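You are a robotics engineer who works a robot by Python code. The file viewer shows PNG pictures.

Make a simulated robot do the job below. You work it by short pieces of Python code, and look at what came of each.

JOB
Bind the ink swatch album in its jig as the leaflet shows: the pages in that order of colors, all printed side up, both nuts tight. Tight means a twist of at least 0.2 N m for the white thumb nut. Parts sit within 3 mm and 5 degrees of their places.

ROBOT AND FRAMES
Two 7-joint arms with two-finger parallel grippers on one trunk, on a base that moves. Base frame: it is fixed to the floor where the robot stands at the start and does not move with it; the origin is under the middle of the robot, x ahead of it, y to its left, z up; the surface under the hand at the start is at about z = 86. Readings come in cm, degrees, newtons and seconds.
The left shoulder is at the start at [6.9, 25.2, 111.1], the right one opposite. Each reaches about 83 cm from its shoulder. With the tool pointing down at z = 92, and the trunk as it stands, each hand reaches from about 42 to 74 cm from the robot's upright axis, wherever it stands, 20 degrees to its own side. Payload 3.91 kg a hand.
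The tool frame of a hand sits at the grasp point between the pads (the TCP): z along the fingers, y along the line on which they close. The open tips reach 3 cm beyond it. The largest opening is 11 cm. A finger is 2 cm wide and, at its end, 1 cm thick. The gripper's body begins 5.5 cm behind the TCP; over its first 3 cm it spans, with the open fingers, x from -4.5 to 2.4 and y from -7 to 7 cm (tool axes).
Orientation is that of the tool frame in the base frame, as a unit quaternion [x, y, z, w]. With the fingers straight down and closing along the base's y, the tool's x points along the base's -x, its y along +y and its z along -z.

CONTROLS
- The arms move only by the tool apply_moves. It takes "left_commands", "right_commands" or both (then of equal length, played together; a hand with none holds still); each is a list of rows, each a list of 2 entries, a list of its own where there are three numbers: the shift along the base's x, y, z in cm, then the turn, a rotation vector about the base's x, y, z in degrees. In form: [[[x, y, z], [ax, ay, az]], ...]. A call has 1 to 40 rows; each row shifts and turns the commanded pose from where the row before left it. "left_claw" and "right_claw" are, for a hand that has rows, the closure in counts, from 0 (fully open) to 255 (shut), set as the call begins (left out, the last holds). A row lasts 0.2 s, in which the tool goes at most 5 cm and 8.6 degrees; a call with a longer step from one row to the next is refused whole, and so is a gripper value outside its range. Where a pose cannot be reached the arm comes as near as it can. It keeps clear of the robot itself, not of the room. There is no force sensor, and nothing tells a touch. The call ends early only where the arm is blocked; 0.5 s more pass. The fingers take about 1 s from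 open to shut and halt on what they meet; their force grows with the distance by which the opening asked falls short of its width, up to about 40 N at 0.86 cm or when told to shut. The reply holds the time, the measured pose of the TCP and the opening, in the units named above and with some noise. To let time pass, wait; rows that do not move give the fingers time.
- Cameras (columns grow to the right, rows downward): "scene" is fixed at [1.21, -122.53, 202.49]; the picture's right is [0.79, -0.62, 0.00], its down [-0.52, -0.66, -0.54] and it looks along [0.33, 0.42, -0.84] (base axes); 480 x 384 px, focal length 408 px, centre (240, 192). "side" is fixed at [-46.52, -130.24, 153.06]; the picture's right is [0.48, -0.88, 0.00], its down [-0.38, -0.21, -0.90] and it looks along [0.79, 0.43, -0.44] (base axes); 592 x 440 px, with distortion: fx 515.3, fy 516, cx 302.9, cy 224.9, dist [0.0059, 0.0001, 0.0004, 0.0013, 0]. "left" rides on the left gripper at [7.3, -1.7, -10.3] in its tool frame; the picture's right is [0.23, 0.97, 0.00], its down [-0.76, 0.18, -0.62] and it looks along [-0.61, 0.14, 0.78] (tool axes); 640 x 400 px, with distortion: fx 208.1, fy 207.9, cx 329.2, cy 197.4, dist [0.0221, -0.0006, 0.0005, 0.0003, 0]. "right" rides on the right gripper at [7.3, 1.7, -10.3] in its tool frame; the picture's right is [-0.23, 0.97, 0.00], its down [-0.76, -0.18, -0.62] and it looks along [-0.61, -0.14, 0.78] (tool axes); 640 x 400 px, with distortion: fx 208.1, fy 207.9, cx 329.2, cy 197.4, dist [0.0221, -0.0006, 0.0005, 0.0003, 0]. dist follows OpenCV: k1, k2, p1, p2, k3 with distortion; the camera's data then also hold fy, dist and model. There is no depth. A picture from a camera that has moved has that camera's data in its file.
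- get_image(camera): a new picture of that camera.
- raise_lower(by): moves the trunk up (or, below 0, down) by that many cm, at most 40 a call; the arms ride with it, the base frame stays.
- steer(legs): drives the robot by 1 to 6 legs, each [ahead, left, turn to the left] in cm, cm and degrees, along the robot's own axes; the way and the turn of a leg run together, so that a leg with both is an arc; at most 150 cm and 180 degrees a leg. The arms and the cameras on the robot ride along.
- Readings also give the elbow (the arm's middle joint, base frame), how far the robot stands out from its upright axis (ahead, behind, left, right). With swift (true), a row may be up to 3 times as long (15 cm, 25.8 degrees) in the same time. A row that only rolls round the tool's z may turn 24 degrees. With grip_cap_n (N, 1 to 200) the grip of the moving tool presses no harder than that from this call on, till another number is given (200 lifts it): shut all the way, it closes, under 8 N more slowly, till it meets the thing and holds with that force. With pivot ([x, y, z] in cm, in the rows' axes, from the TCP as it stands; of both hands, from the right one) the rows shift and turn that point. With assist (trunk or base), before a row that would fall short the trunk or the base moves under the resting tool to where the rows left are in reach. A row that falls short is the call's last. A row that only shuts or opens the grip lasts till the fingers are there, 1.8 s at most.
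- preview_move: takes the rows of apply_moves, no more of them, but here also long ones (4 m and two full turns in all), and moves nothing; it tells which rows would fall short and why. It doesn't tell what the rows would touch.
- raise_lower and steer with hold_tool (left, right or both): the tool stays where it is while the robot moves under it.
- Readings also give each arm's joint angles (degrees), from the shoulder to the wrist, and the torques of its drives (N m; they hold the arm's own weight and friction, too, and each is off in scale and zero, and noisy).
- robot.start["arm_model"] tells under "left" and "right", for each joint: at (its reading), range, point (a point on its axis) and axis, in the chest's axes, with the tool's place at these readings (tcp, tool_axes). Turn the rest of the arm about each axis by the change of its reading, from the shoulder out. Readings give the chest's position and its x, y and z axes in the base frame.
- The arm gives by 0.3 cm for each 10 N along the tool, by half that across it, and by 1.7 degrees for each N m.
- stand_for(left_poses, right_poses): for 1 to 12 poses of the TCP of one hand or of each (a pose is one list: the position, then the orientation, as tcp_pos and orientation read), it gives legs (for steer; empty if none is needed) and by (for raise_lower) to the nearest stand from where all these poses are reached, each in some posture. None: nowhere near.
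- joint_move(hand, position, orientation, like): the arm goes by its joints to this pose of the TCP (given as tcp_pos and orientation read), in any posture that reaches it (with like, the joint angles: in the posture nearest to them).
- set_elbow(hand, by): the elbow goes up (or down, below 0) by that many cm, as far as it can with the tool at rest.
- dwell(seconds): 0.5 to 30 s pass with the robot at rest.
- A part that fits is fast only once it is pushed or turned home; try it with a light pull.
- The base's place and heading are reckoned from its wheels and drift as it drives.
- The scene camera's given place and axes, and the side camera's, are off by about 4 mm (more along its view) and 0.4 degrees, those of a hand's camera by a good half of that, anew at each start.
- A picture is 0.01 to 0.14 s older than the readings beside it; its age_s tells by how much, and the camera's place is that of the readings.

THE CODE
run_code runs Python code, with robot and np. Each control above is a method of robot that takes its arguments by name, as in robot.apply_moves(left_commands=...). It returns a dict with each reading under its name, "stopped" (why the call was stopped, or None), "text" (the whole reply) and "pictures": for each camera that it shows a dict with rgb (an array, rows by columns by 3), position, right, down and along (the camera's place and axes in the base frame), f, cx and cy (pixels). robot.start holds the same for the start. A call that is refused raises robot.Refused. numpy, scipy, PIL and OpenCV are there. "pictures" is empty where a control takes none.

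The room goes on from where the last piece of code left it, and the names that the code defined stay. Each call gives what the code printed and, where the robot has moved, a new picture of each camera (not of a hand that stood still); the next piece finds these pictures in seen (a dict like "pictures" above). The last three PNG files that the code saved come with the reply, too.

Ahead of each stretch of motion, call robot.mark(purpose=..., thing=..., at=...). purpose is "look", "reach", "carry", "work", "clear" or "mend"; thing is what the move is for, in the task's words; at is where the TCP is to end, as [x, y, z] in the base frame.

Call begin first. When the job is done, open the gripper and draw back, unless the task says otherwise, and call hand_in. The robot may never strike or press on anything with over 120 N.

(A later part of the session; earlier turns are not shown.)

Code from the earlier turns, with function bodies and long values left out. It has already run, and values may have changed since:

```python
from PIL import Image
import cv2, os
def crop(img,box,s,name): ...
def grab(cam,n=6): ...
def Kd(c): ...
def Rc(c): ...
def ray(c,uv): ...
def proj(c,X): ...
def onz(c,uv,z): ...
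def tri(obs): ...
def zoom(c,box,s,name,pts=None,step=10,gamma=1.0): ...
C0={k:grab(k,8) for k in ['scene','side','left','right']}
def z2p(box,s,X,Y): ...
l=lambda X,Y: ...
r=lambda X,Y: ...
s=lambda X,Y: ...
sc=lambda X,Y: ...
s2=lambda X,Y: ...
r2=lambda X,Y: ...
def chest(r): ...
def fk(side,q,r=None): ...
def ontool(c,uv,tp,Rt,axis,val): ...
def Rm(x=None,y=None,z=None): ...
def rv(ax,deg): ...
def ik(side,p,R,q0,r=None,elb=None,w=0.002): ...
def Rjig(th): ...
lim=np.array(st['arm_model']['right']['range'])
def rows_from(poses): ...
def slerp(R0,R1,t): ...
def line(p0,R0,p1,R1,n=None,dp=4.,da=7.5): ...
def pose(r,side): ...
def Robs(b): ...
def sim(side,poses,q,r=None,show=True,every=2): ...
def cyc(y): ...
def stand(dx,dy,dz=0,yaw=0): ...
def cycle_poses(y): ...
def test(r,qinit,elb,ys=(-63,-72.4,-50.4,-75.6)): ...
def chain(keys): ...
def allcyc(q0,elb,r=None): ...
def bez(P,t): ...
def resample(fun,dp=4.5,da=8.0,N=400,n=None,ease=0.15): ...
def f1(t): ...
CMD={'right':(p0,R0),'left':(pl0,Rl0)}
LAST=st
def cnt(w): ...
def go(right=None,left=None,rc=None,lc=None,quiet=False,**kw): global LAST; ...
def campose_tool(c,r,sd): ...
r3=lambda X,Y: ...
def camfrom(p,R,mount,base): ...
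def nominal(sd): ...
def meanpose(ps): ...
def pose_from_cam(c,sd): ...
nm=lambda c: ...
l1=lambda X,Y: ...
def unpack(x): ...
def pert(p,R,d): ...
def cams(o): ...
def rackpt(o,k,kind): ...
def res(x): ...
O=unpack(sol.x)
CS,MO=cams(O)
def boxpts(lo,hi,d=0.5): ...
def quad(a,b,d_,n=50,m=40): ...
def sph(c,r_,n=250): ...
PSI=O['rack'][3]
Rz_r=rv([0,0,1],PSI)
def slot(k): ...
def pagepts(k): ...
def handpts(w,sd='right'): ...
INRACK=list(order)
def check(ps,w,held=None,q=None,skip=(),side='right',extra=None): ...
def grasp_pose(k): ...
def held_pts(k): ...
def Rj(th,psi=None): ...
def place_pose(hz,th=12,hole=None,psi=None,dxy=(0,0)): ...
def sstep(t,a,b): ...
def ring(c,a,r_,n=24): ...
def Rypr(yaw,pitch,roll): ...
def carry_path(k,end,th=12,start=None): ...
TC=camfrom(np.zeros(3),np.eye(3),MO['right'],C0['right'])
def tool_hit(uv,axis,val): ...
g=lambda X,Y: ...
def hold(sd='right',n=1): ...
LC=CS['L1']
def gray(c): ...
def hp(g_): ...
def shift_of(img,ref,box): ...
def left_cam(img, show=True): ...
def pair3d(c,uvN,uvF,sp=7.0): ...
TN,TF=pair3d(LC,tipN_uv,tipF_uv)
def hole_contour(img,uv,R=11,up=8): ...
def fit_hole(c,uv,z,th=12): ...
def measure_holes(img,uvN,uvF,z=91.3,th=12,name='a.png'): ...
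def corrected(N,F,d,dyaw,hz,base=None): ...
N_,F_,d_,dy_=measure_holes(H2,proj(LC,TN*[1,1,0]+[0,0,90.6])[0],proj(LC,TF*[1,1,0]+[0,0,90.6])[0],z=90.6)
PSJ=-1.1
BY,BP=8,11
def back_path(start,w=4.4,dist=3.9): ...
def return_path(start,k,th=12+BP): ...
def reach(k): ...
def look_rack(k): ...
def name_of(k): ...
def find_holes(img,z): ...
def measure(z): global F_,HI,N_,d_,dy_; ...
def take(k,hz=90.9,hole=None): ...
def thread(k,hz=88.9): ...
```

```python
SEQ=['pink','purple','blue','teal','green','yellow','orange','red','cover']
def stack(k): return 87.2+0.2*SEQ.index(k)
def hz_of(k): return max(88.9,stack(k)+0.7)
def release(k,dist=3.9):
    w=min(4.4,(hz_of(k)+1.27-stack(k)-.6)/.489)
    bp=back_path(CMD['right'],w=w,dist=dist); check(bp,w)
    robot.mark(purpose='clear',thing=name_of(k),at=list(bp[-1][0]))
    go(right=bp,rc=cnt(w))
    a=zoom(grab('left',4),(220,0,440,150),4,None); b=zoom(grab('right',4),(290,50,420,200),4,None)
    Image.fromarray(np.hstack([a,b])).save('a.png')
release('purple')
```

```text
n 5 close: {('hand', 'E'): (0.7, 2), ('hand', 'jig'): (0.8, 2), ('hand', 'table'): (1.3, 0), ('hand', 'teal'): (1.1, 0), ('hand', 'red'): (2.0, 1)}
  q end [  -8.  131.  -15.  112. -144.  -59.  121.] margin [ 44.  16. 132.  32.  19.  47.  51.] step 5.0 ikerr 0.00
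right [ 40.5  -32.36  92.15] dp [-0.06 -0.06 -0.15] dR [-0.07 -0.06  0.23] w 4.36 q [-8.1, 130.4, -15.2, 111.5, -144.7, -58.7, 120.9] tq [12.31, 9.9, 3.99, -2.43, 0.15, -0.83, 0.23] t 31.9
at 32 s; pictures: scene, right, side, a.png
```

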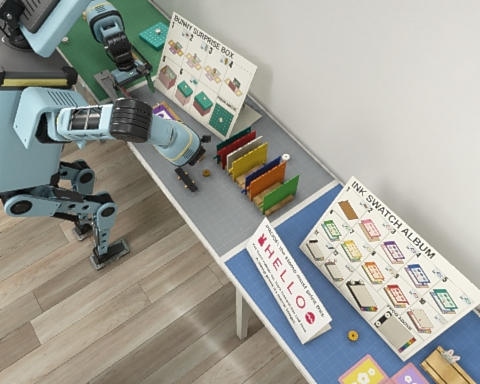

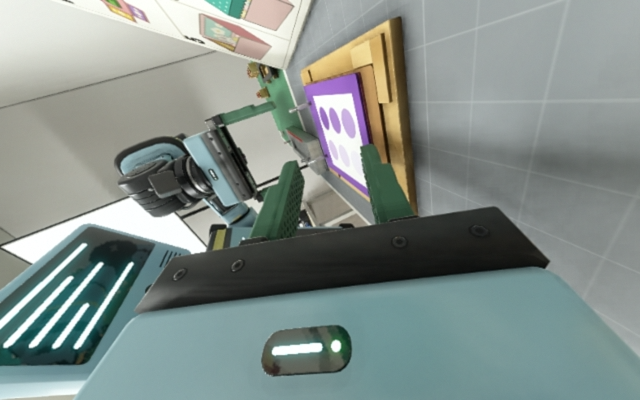

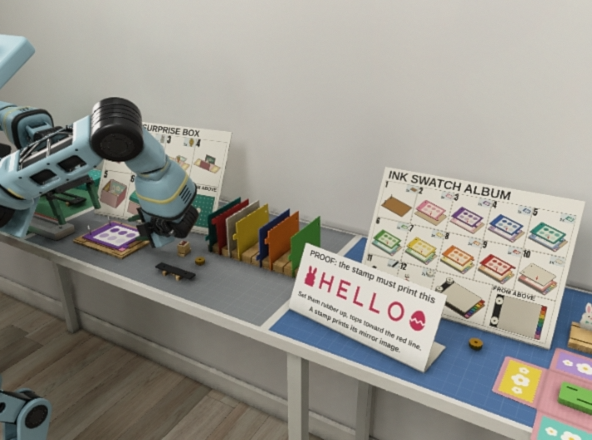

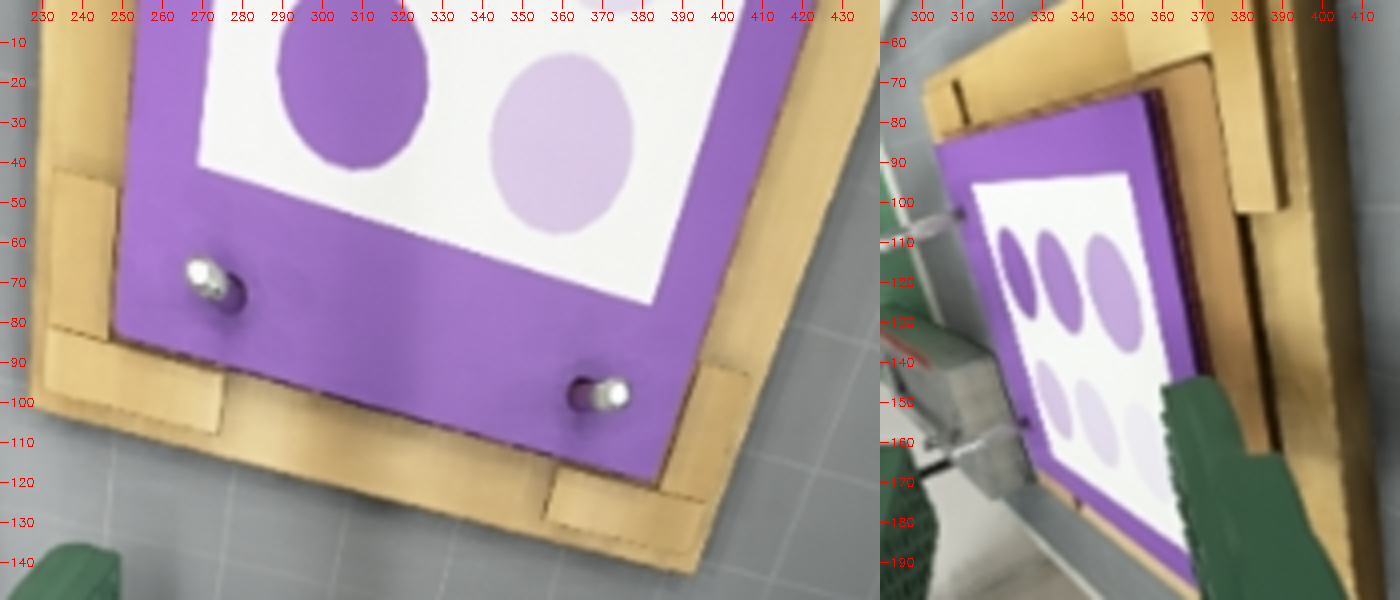

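```python
def simrest(seq,ret=return_path):
    q=np.array(LAST['right_joint angles']); cur=CMD['right']
    for k in seq:
        rp=ret(cur,k); cp=carry_path(k,place_pose(90.9)); tp_=line(*cp[-1],*place_pose(hz_of(k)),n=2); bp=back_path(tp_[-1])
        al=rp+cp+tp_+bp; qs=np.array(sim('right',al,q,LAST,show=False)); q=qs[-1]; cur=bp[-1]
        err=max(np.linalg.norm(fk('right',a,LAST)[0]-b[0]) for a,b in zip(qs,al))
        print(k,qs[len(rp)-1].round(0),qs[len(rp)+len(cp)-1].round(0),'mar',np.minimum(qs-lim[:,0],lim[:,1]-qs).min(0).round(0),'step',np.abs(np.diff(qs,axis=0)).max().round(0),'|q6|',np.abs(qs[:,5]).min().round(0),'err %.2f'%err)
simrest(SEQ[2:])
```

```text
blue [ 58. 101. -74.  92. -94. -46.  11.] [ -18.  128.   -3.  107. -147.  -68.  123.] mar [44. 17. 63. 23. 16. 41. 44.] step 10.0 |q6| 41.0 err 0.00
teal [ 62.  99. -76. 121. -66. -49. -30.] [ -17.  123.    1.  107. -152.  -65.  128.] mar [44. 18. 62.  9. 10. 45. 39.] step 17.0 |q6| 32.0 err 0.00
green [  62.   93.  -76.   66. -114.  -49.   37.] [ -18.  120.    4.  107. -156.  -64.  131.] mar [43. 21. 61. 25.  6. 42. 35.] step 15.0 |q6| 44.0 err 0.00
yellow [ 78. 101. -90. 105. -85. -42.  -6.] [ -18.  120.    4.  107. -156.  -64.  131.] mar [43. 23. 50. 21.  6. 46. 34.] step 15.0 |q6| 28.0 err 0.00
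orange [  71.   99.  -85.   84. -103.  -44.   20.] [ -18.  120.    4.  107. -156.  -64.  131.] mar [44. 23. 54. 24.  6. 45. 34.] step 15.0 |q6| 37.0 err 0.00
red [ 82. 101. -93. 116. -72. -43. -24.] [ -18.  117.    7.  107. -160.  -62.  135.] mar [43. 24. 47. 14.  1. 48. 29.] step 20.0 |q6| 22.0 err 0.00
cover [  90.  101. -100.  111.  -79.  -40.  -16.] [ -19.  116.    8.  107. -160.  -62.  135.] mar [44. 24. 42. 19.  0. 48. 28.] step 22.0 |q6| 20.0 err 0.00
at 32 s; pictures: none, as the robot has not moved
```

```python
def mk_return(zc=100,xc=36,yexp=1.5,yend=.8,rend=.68,r0=0.,pend=.7):
    def ret(start,k,th=12+BP):
        p,R=start; pe,Re=grasp_pose(k); bk=Rz_r@np.array([-1,0,0.]); a=pe+bk*5.4
        y0=90+PSJ-BY; dE=R@Rypr(y0,th,90).T
        def f(u):
            Ru=Rypr(y0+(PSI-y0)*(1-(1-min(1,u/yend))**yexp),th*(1-sstep(u,.05,pend)),90*(1-sstep(u,r0,rend)))
            return bez([p,p+[-5,-2,8],[xc,pe[1]+1,zc],a+bk*5.5,a+bk*2.5,a],u),slerp(dE,np.eye(3),u)@Ru
        ps=resample(f,dp=3.8,ease=.001,N=200)
        ps=[ps[0],(ps[0][0]*.6+ps[1][0]*.4,slerp(ps[0][1],ps[1][1],.4))]+ps[1:]
        return ps+[(pe+bk*d,Re) for d in(3.2,1.6,.5,0)]
    return ret
for kw in [dict(r0=.2,rend=.85),dict(rend=.45),dict(pend=.35),dict(zc=108),dict(xc=41)]:
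    print(kw); simrest(['blue','teal'],mk_return(**kw))
```

```text
{'r0': 0.2, 'rend': 0.85}
blue [ 47. 101. -66.  92. -92. -48.  11.] [ -18.  133.   -6.  107. -141.  -71.  118.] mar [43. 12. 69. 23. 19. 37. 50.] step 10.0 |q6| 46.0 err 0.00
teal [ 37. 102. -55. 121. -65. -54. -27.] [ -18.  135.   -7.  107. -140.  -72.  117.] mar [43. 11. 77.  9. 23. 37. 51.] step 13.0 |q6| 48.0 err 0.00
{'rend': 0.45}
blue [ 66. 100. -81.  92. -95. -44.  11.] [ -17.  124.    0.  107. -151.  -66.  127.] mar [44. 17. 58. 23. 11. 43. 40.] step 12.0 |q6| 38.0 err 0.00
teal [ 85.  99. -96. 121. -66. -45. -33.] [ -19.  116.    8.  107. -160.  -62.  135.] mar [42. 22. 45.  9.  0. 49. 28.] step 26.0 |q6| 16.0 err 0.00
{'pend': 0.35}
blue [ 48. 101. -67.  92. -92. -48.  11.] [ -18.  133.   -6.  107. -142.  -71.  118.] mar [44. 13. 68. 24. 19. 37. 49.] step 10.0 |q6| 46.0 err 0.00
teal [ 43. 101. -60. 121. -65. -52. -28.] [ -18.  132.   -5.  107. -143.  -70.  119.] mar [44. 13. 74.  9. 20. 39. 48.] step 13.0 |q6| 44.0 err 0.00
{'zc': 108}
blue [ 62. 100. -78.  92. -95. -45.  11.] [ -17.  126.   -1.  107. -149.  -66.  125.] mar [44. 16. 60. 22. 13. 42. 42.] step 11.0 |q6| 39.0 err 0.00
teal [ 72.  99. -85. 121. -66. -47. -31.] [ -18.  118.    6.  107. -158.  -63.  133.] mar [43. 18. 55.  9.  3. 48. 32.] step 20.0 |q6| 25.0 err 0.00
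{'xc': 41}
blue [ 56. 101. -73.  92. -93. -46.  11.] [ -18.  129.   -3.  107. -146.  -68.  122.] mar [44. 17. 64. 24. 17. 40. 45.] step 10.0 |q6| 42.0 err 0.00
teal [ 58. 100. -72. 121. -65. -49. -30.] [ -17.  125.   -0.  107. -150.  -66.  126.] mar [44. 17. 66.  9. 13. 44. 41.] step 16.0 |q6| 35.0 err 0.00
at 32 s; pictures: none, as the robot has not moved
```

```python
return_path=mk_return(r0=.08,rend=.78,pend=.55)
simrest(SEQ[2:],return_path)
rp=return_path(CMD['right'],'blue'); qs=check(rp,1.8,skip=['blue'])
```

```text
blue [ 49. 101. -68.  92. -92. -48.  11.] [ -18.  132.   -6.  107. -142.  -70.  119.] mar [44. 13. 67. 23. 19. 38. 49.] step 10.0 |q6| 45.0 err 0.00
teal [ 44. 101. -60. 121. -65. -52. -28.] [ -18.  132.   -5.  107. -143.  -70.  119.] mar [44. 13. 73.  9. 20. 40. 48.] step 13.0 |q6| 43.0 err 0.00
green [  43.   94.  -60.   66. -112.  -50.   36.] [ -18.  131.   -5.  107. -143.  -70.  120.] mar [44. 14. 72. 25. 19. 36. 48.] step 9.0 |q6| 49.0 err 0.00
yellow [ 46. 103. -65. 105. -80. -49.  -5.] [ -18.  134.   -7.  107. -141.  -71.  117.] mar [43. 12. 70. 21. 22. 37. 50.] step 11.0 |q6| 46.0 err 0.00
orange [ 41. 100. -61.  84. -96. -50.  18.] [ -19.  136.   -8.  107. -139.  -73.  116.] mar [44. 10. 72. 24. 23. 35. 52.] step 9.0 |q6| 49.0 err 0.00
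red [ 38. 103. -57. 116. -69. -52. -20.] [ -19.  136.   -8.  107. -139.  -73.  116.] mar [44. 10. 75. 14. 24. 37. 52.] step 12.0 |q6| 49.0 err 0.00
cover [ 39. 104. -59. 111. -74. -51. -12.] [ -19.  136.   -8.  107. -138.  -73.  115.] mar [44.  9. 74. 20. 24. 36. 52.] step 12.0 |q6| 49.0 err 0.00
n 22 close: {('hand', 'E'): (1.4, 0), ('hand', 'jig'): (2.1, 0), ('hand', 'teal'): (1.5, 2), ('hand', 'red'): (2.5, 3), ('hand', 'table'): (1.8, 20), ('hand', 'orange'): (0.6, 22)}
  q end [ 49. 101. -68.  92. -92. -48.  11.] margin [58. 17. 67. 23. 19. 46. 51.] step 10.0 ikerr 0.00
at 32 s; pictures: none, as the robot has not moved
```

```python
reach('blue')
```

```text
n 22 close: {('hand', 'E'): (1.4, 0), ('hand', 'jig'): (2.1, 0), ('hand', 'teal'): (1.5, 2), ('hand', 'red'): (2.5, 3), ('hand', 'table'): (1.8, 20), ('hand', 'orange'): (0.6, 22)}
  q end [ 49. 101. -68.  92. -92. -48.  11.] margin [58. 17. 67. 23. 19. 46. 51.] step 10.0 ikerr 0.00
right [ 46.15 -66.36  92.87] dp [ 0.02 -0.06 -0.13] dR [-0.24  0.08  0.11] w 1.85 q [53.9, 100.5, -71.5, 91.3, -93.4, -46.6, 10.6] tq [6.68, 16.59, 6.66, -2.75, -0.01, -0.98, 0.28] t 36.7
at 37 s; pictures: scene, right, side, a.png
```

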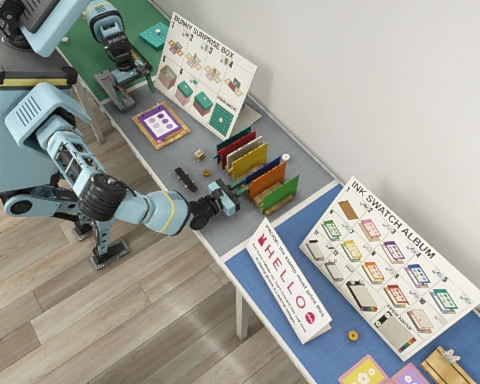

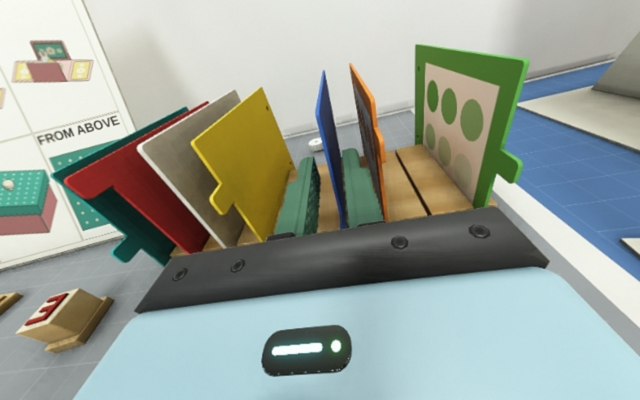

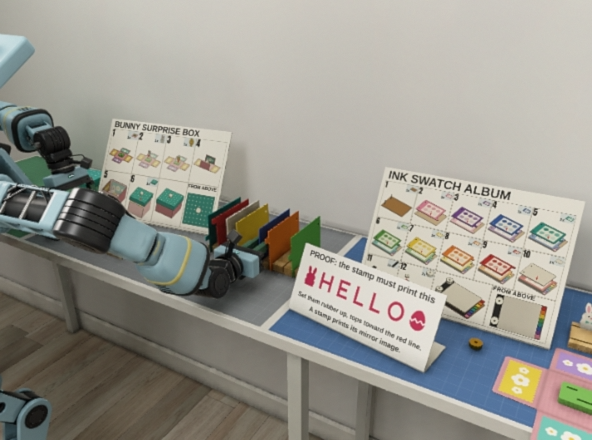

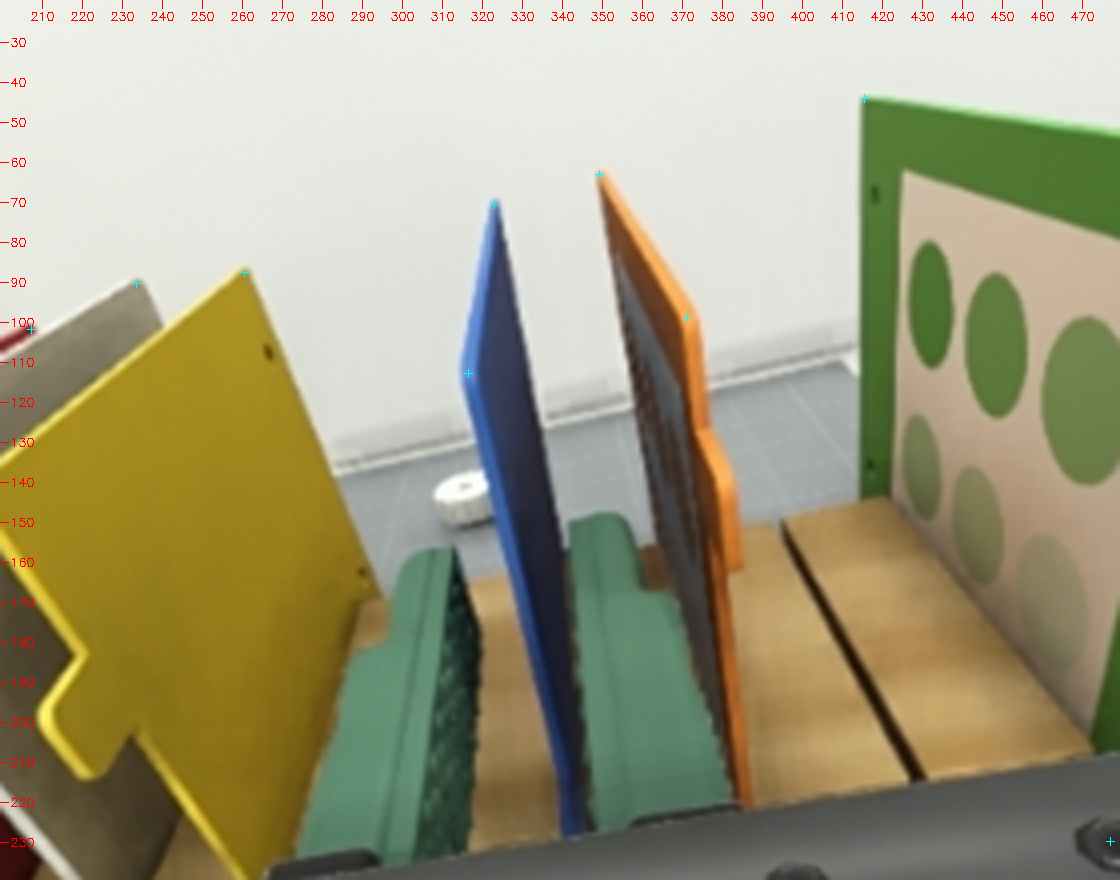

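```python
VIEWS=[(grab('right',4),CMD['right'],'blue')]
HOLE=np.array([-0.92,0.02,13.6])
take('blue')
```

```text
n 24 close: {('hand', 'orange'): (1.3, 2), ('hand', 'red'): (1.9, 23), ('hand', 'teal'): (1.0, 20), ('held', 'posts'): (0.3, 24), ('hand', 'E'): (2.1, 24)}
  q end [ -18.  130.   -4.  107. -145.  -69.  121.] margin [48. 17. 75. 34. 18. 39. 46.] step 10.0 ikerr 0.00
right [ 46.19 -66.24  92.99] dp [ 0.06  0.06 -0.01] dR [-0.24  0.16  0.1 ] w 0.12 q [53.9, 100.6, -71.5, 91.5, -93.3, -46.7, 10.5] tq [6.23, 15.68, 6.84, -2.56, -0.17, -1.02, 0.27] t 37.3
right [ 41.41 -29.1   93.67] dp [-0.05 -0.05 -0.08] dR [-0.02 -0.16  0.38] w 0.12 q [-17.6, 127.3, -1.8, 106.6, -148.0, -67.3, 123.6] tq [13.77, 7.65, 4.35, -2.04, 0.4, -0.85, 0.18] t 42.5
left shifts [([0.98, 0.37], 0.98), ([0.33, 0.06], 0.98), ([0.46, -0.15], 0.98), ([1.22, 0.61], 0.99), ([0.97, -0.04], 0.97)] d [ 0.064  0.01   0.059 -0.051  0.032  0.   ]
holes [ 37.225 -15.71   90.793] [ 44.224 -15.803  90.793] dia [0.624 0.59 ] [0.597 0.604]
needed shift [ 0.074  0.017 -0.455] yaw -0.35
hole mid in tool [-0.994  0.128 13.604]
at 42 s; pictures: scene, right, side, a.png
```

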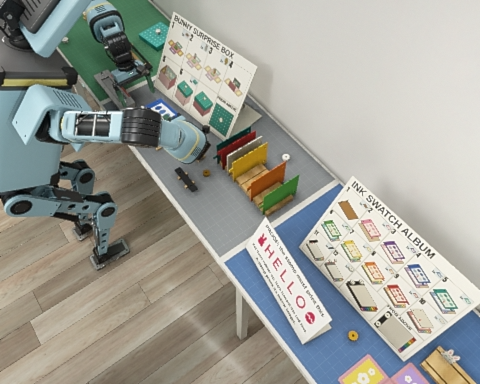

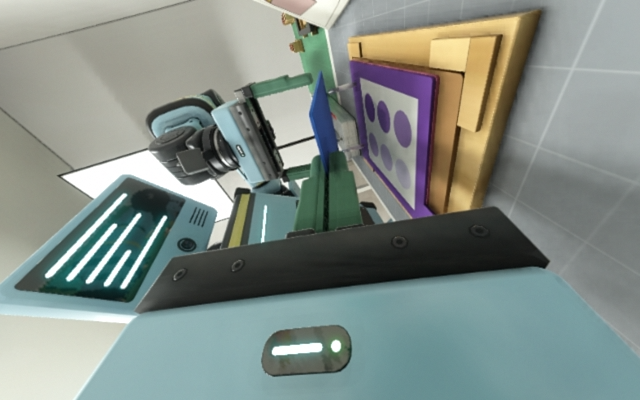

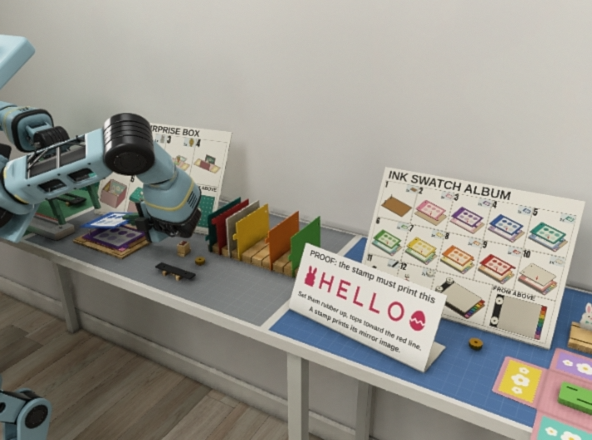

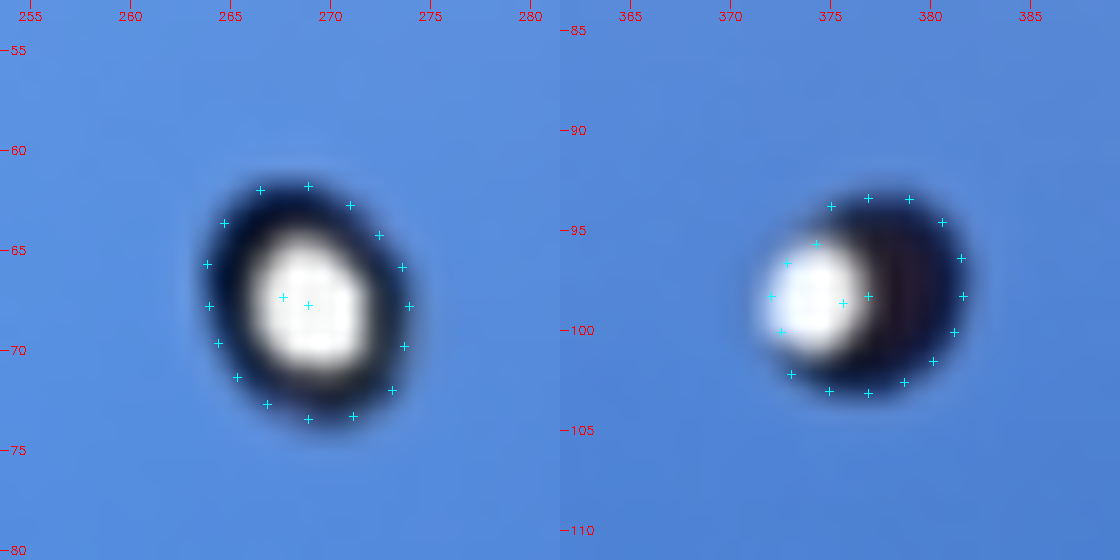

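```python
thread('blue',hz_of('blue'))
```

```text
right [ 41.41 -29.08  91.76] dp [-0.08 -0.04 -0.09] dR [-0.02 -0.05  0.09] w 0.12 q [-21.7, 127.0, 0.0, 105.4, -147.4, -66.7, 121.6] tq [14.33, 7.43, 4.85, -1.99, 0.3, -0.88, 0.21] t 43.9
at 44 s; pictures: scene, right, side, a.png
```

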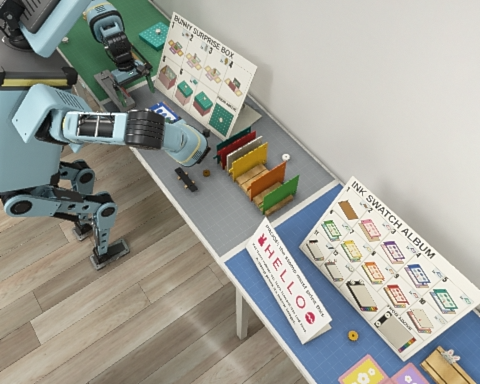

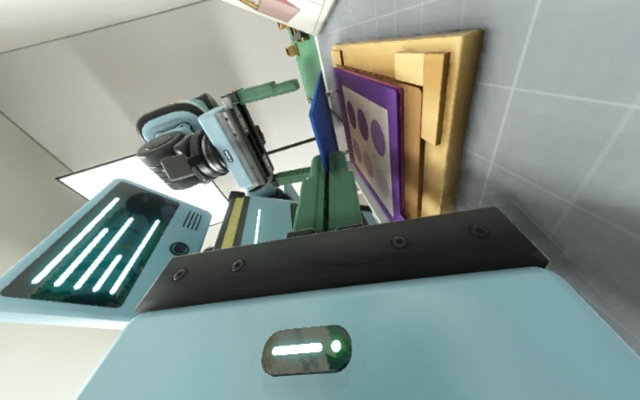

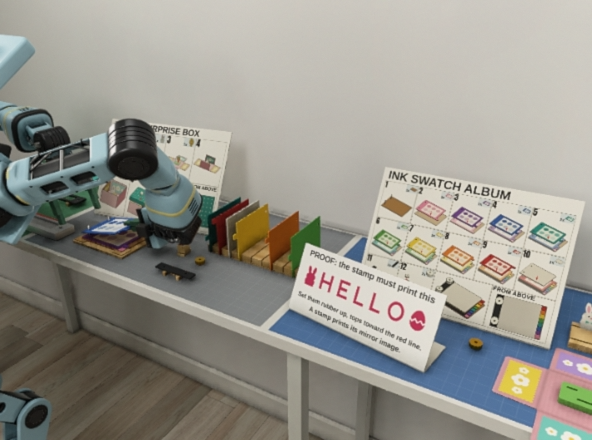

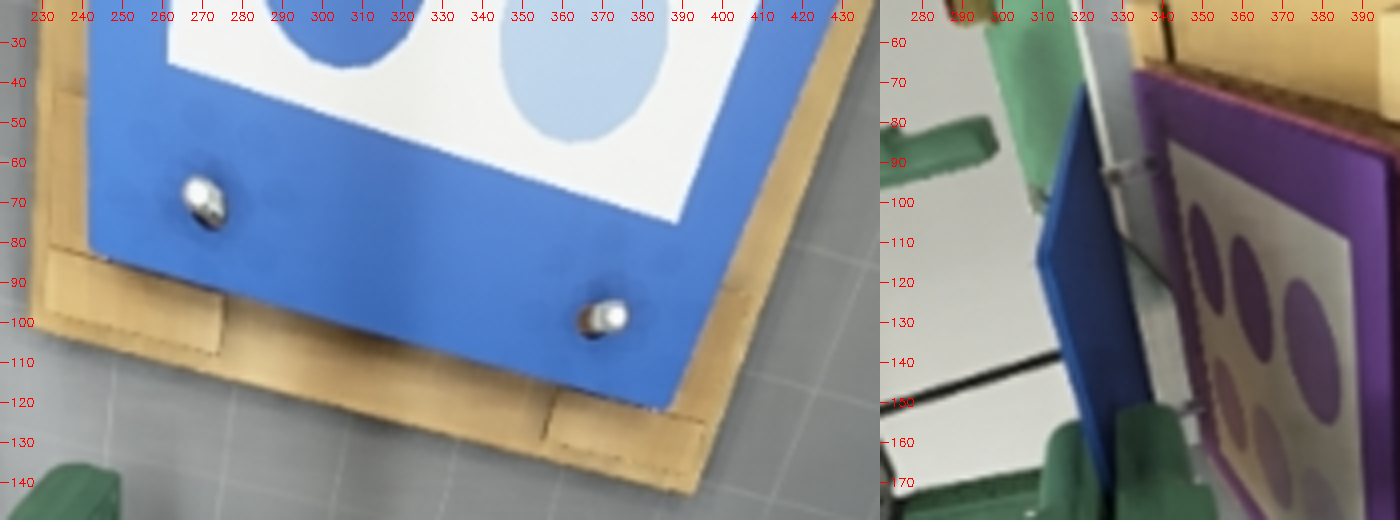

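```python
release('blue')
return_path=mk_return(r0=.18,rend=.84,pend=.5)
simrest(SEQ[3:6],return_path)
rp=return_path(CMD['right'],'teal'); qs=check(rp,1.8,skip=['teal']);print(np.array([p for p,R in rp]).round(1).tolist())
qs=check(rp[:-4],1.8)
```

```text
n 5 close: {('hand', 'E'): (0.8, 2), ('hand', 'jig'): (1.0, 1), ('hand', 'table'): (1.4, 1), ('hand', 'teal'): (1.2, 0), ('hand', 'red'): (2.0, 0)}
  q end [  -7.  129.  -14.  112. -147.  -57.  123.] margin [ 44.  18. 133.  32.  17.  48.  49.] step 5.0 ikerr 0.00
right [ 40.69 -32.35  92.26] dp [ 0.09 -0.06 -0.11] dR [ 0.24 -0.14 -0.01] w 4.01 q [-7.7, 130.1, -15.1, 111.8, -144.4, -58.4, 120.7] tq [12.08, 9.1, 3.86, -2.69, 0.13, -0.95, 0.21] t 45.8
teal [ 43. 101. -60. 121. -65. -52. -29.] [ -18.  132.   -5.  107. -143.  -70.  119.] mar [44. 14. 73.  9. 20. 40. 48.] step 13.0 |q6| 43.0 err 0.00
green [  39.   94.  -56.   66. -111.  -50.   36.] [ -18.  134.   -7.  107. -141.  -71.  118.] mar [44. 12. 75. 25. 22. 35. 50.] step 10.0 |q6| 49.0 err 0.00
yellow [ 36. 104. -57. 105. -79. -52.  -5.] [ -19.  138.  -10.  107. -136.  -74.  114.] mar [43.  7. 75. 21. 25. 34. 54.] step 11.0 |q6| 51.0 err 0.00
n 23 close: {('hand', 'E'): (1.0, 23), ('hand', 'jig'): (2.2, 0), ('hand', 'bar'): (0.9, 19), ('hand', 'table'): (1.8, 21), ('hand', 'red'): (0.6, 23), ('hand', 'ynut'): (1.0, 22)}
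  q end [ 43. 101. -60. 121. -65. -52. -29.] margin [59. 17. 73. 14. 20. 49. 51.] step 11.0 ikerr 0.00
[[40.6, -32.3, 92.4], [40.1, -32.6, 93.1], [39.4, -33.1, 94.2], [38.5, -34.5, 95.7], [37.8, -36.2, 96.7], [37.2, -38.1, 97.4], [36.8, -40.0, 97.7], [36.6, -41.6, 97.7], [36.5, -43.0, 97.6], [36.4, -44.2, 97.3], [36.4, -45.2, 97.0], [36.4, -46.1, 96.7], [36.5, -46.9, 96.3], [36.6, -47.6, 95.9], [36.8, -48.2, 95.5], [37.0, -48.7, 95.1], [37.2, -49.2, 94.6], [37.6, -49.6, 94.1], [38.2, -50.0, 93.6], [41.1, -50.3, 93.0], [43.2, -50.3, 93.0], [44.8, -50.3, 93.0], [45.9, -50.4, 93.0], [46.4, -50.4, 93.0]]
n 19 close: {('hand', 'E'): (1.4, 0), ('hand', 'jig'): (2.2, 0), ('hand', 'teal'): (1.3, 19), ('hand', 'bar'): (0.9, 19), ('hand', 'table'): (2.3, 19), ('hand', 'red'): (2.5, 19)}
  q end [ 41. 108. -67. 127. -70. -62. -24.] margin [59. 17. 73. 14. 20. 49. 51.] step 11.0 ikerr 0.00
at 46 s; pictures: scene, right, side, a.png
```

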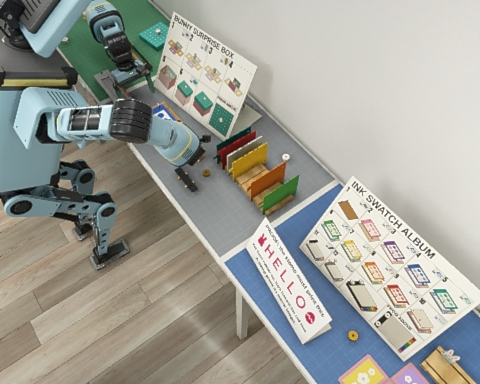

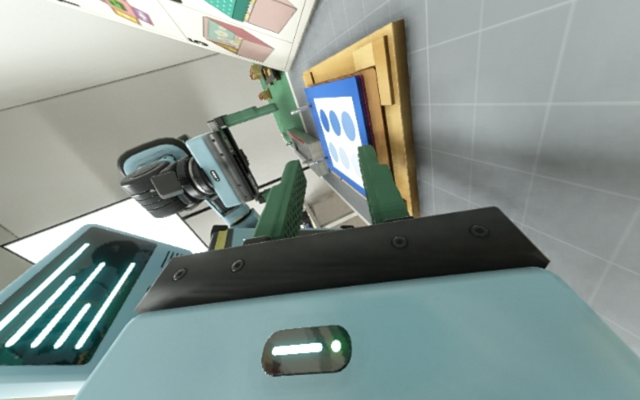

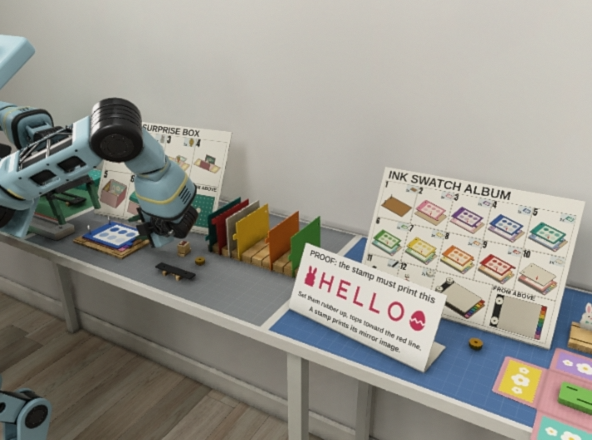

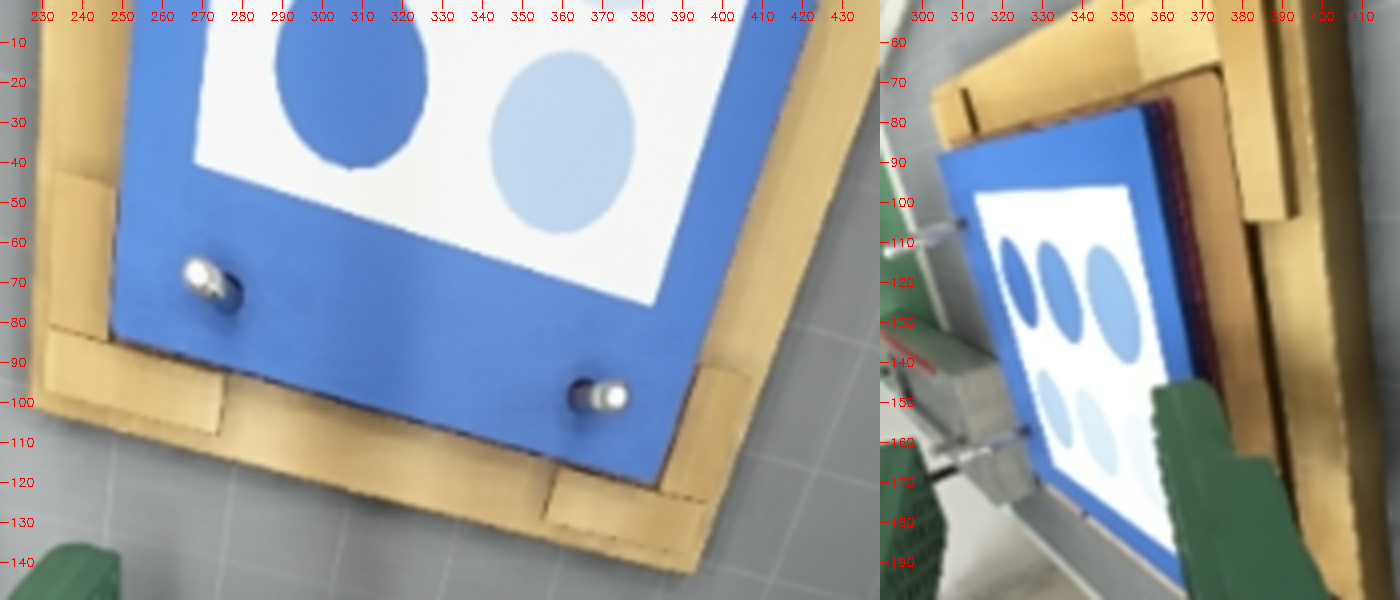

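```python
reach('teal')
```

```text
n 23 close: {('hand', 'E'): (1.0, 23), ('hand', 'jig'): (2.2, 0), ('hand', 'bar'): (0.9, 19), ('hand', 'table'): (1.8, 21), ('hand', 'red'): (0.6, 23), ('hand', 'ynut'): (1.0, 22)}
  q end [ 43. 101. -60. 121. -65. -52. -29.] margin [59. 17. 73. 14. 20. 49. 51.] step 11.0 ikerr 0.00
right [ 46.58 -50.34  92.85] dp [ 0.13  0.04 -0.15] dR [ 0.08  0.16 -0.06] w 1.8 q [49.5, 100.0, -65.1, 120.7, -64.8, -50.7, -29.4] tq [7.14, 14.44, 6.34, 0.17, -0.55, -0.87, 0.23] t 50.8
at 51 s; pictures: scene, right, side, a.png
```

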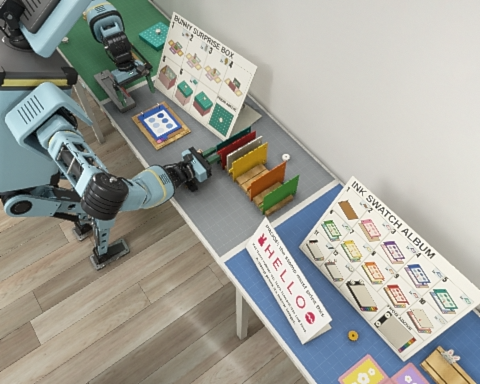

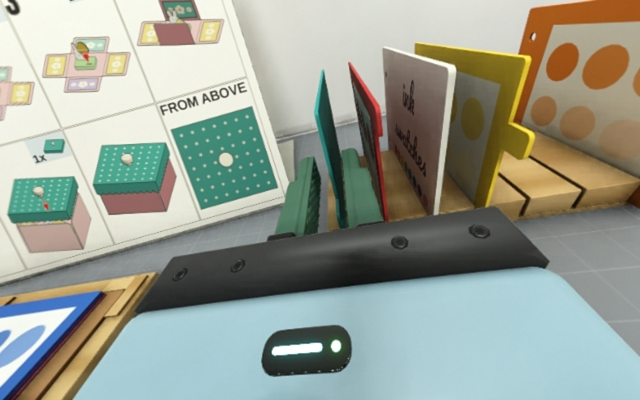

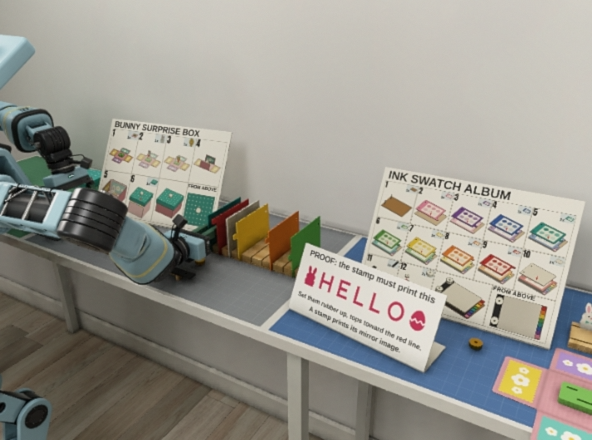

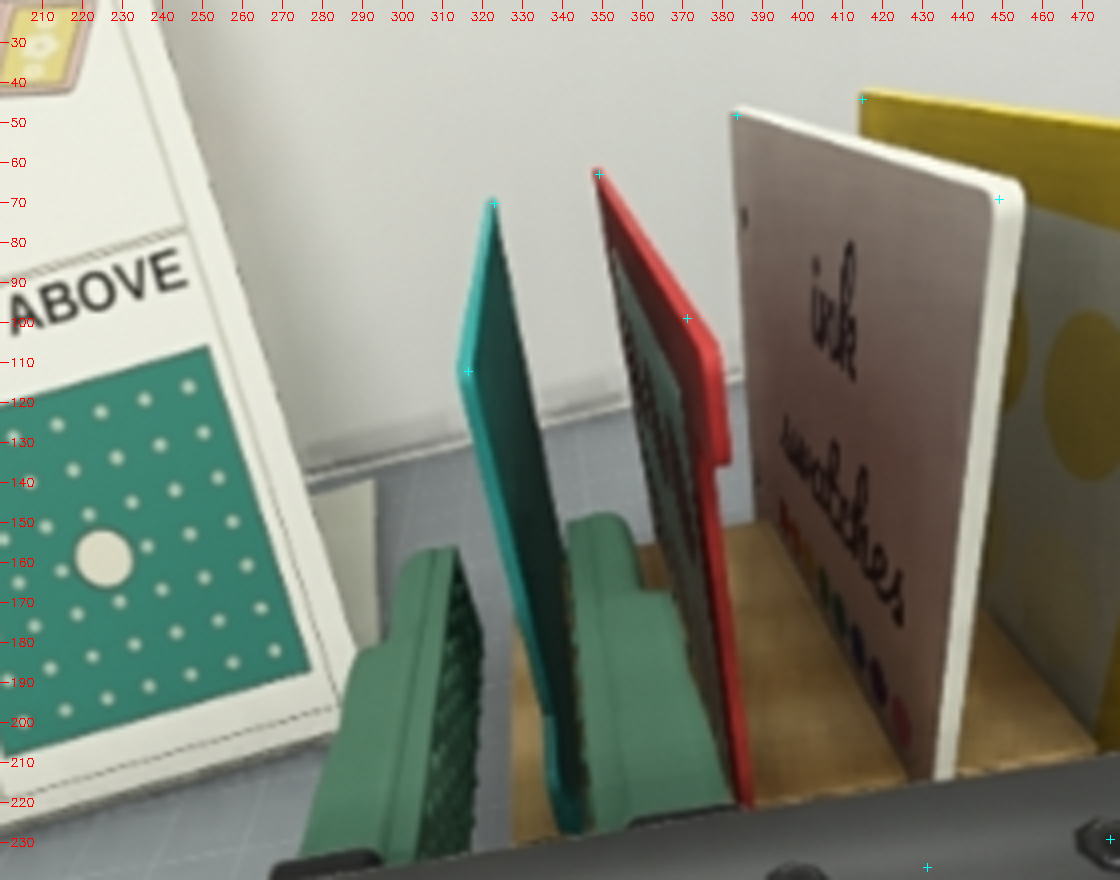

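```python
cp=carry_path('teal',place_pose(90.9),start=CMD['right']); qs=check(cp,.2,held_pts('teal'),skip=['teal','table','rackbase'])
```

```text
n 24 close: {('hand', 'E'): (1.0, 1), ('hand', 'bar'): (1.6, 0), ('hand', 'ynut'): (1.0, 0), ('hand', 'red'): (1.3, 2), ('held', 'posts'): (0.3, 24)}
  q end [ -17.  129.   -3.  107. -146.  -68.  122.] margin [49. 18. 81.  9. 17. 41. 45.] step 14.0 ikerr 0.00
at 51 s; pictures: none, as the robot has not moved
```

```python
HOLE=np.array([-0.95,0.05,13.6])
take('teal')
```

```text
n 24 close: {('hand', 'E'): (1.0, 1), ('hand', 'bar'): (1.6, 0), ('hand', 'ynut'): (1.0, 0), ('hand', 'red'): (1.3, 2), ('held', 'posts'): (0.4, 24)}
  q end [ -17.  129.   -3.  107. -146.  -68.  122.] margin [49. 18. 81.  9. 17. 41. 45.] step 14.0 ikerr 0.00
right [ 46.57 -50.35  92.87] dp [ 0.12  0.03 -0.13] dR [ 0.08  0.16 -0.22] w 0.12 q [49.5, 100.0, -65.1, 120.7, -64.8, -50.7, -29.4] tq [6.94, 13.29, 6.35, 0.06, -0.54, -0.89, 0.17] t 51.4
right [ 41.53 -29.09  93.75] dp [ 0.04 -0.04 -0.03] dR [0.14 0.08 0.28] w 0.12 q [-18.4, 127.5, -1.6, 106.2, -147.3, -67.7, 123.2] tq [14.07, 6.73, 4.53, -1.81, 0.37, -0.87, 0.15] t 56.6
left shifts [([0.95, 0.14], 0.98), ([0.4, -0.04], 0.99), ([0.53, -0.26], 0.98), ([1.05, 0.28], 0.99), ([0.85, -0.19], 0.98)] d [ 0.071  0.016  0.046 -0.024  0.051  0.009]
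holes [ 37.457 -15.816  90.979] [ 44.456 -15.95   90.979] dia [0.597 0.578] [0.582 0.592]
needed shift [-0.158  0.144 -0.64 ] yaw -0.02
hole mid in tool [-0.789  0.002 13.446]
at 57 s; pictures: scene, right, side, a.png
```

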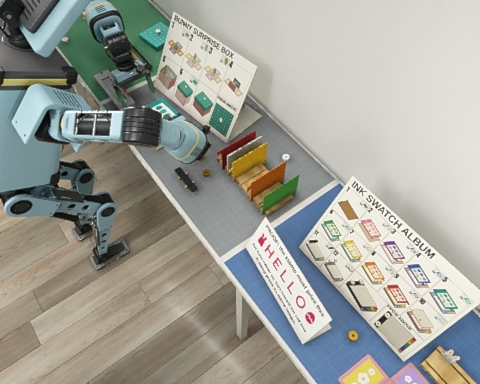

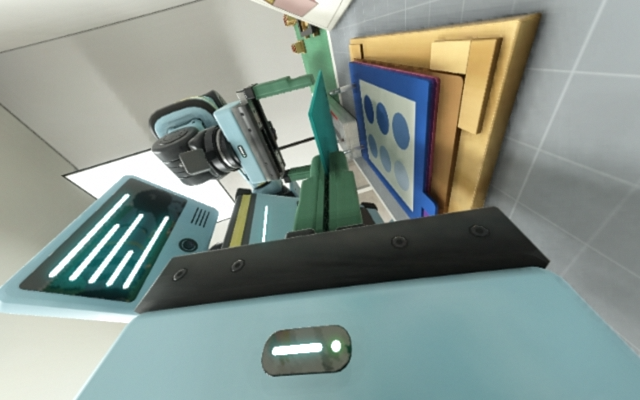

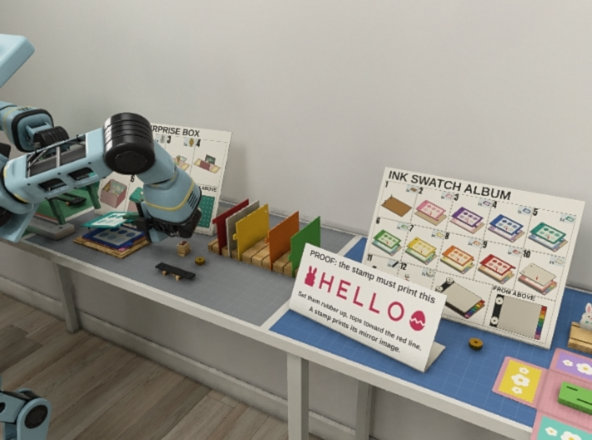

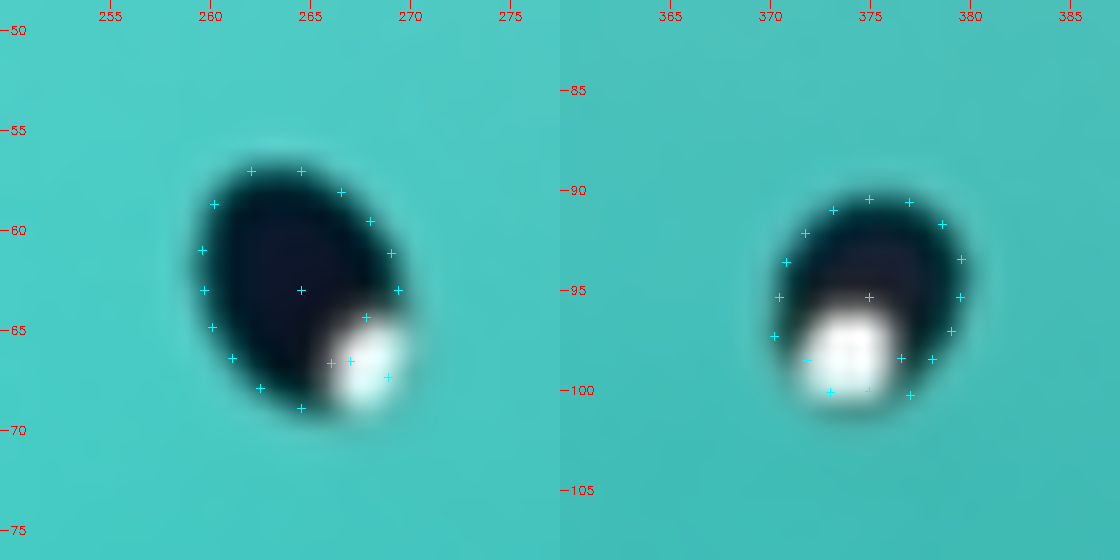

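```python
thread('teal',hz_of('teal'))
```

```text
right [ 41.38 -29.08  91.6 ] dp [ 0.05 -0.18 -0.1 ] dR [0.23 0.06 0.13] w 0.12 q [-23.2, 127.3, 0.4, 104.9, -146.9, -67.3, 120.8] tq [14.41, 6.92, 4.2, -1.74, 0.3, -0.88, 0.18] t 58.0
at 58 s; pictures: scene, right, side, a.png
```

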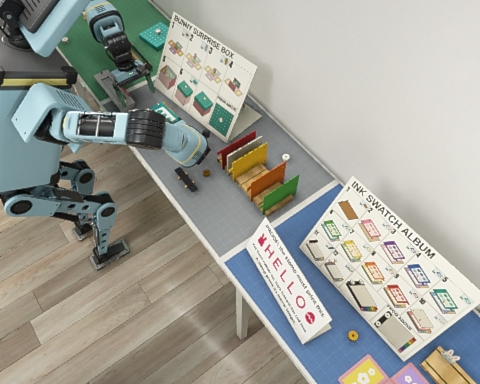

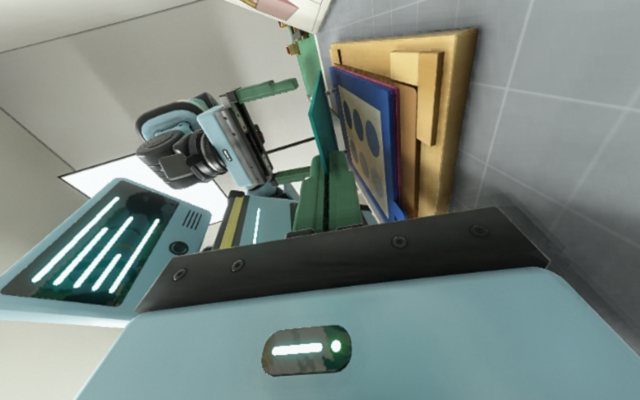

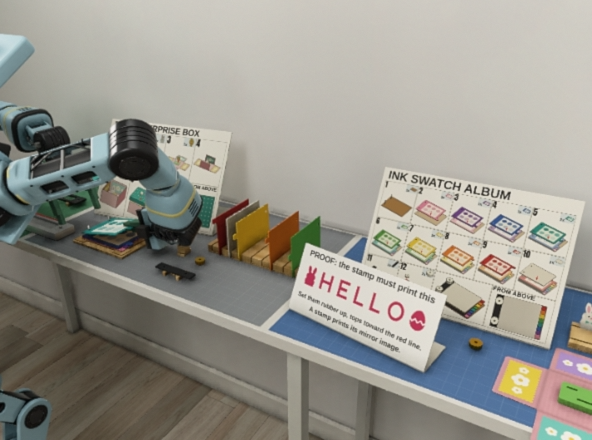

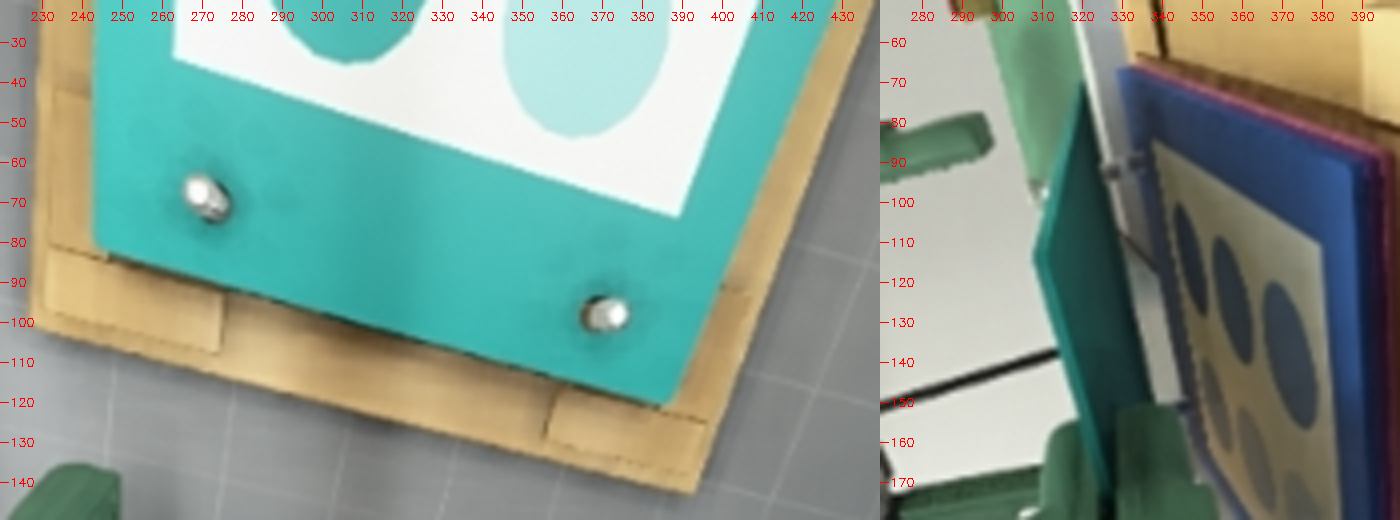

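```python
release('teal')
zoom(C0['scene'],(235,200,295,275),12,'b.png',step=5); zoom(C0['side'],(275,230,335,320),10,'c.png',step=5)
print(onz(CS['R0'],z2p((60,140),8,740,250),86.3),onz(CS['R0'],z2p((60,140),8,935,520),86.4), onz(CS['R1'],(566,189),86.4))
```

```text
n 5 close: {('hand', 'E'): (0.9, 2), ('hand', 'jig'): (1.1, 3), ('hand', 'table'): (1.2, 1), ('hand', 'red'): (2.2, 1)}
  q end [  -8.  129.  -14.  112. -146.  -57.  122.] margin [ 43.  18. 133.  32.  17.  48.  50.] step 5.0 ikerr 0.00
right [ 40.56 -32.15  92.18] dp [ 0.12  0.04 -0.05] dR [ 0.24 -0.14 -0.05] w 3.63 q [-7.1, 127.9, -14.0, 111.9, -147.2, -56.8, 123.0] tq [11.87, 10.02, 4.73, -2.71, 0.22, -0.94, 0.17] t 59.9
[ 34.917 -81.425  86.3  ] [ 44.182 -82.732  86.4  ] [ 44.197 -82.722  86.4  ]
at 60 s; pictures: scene, right, side, a.png, b.png, c.png
```

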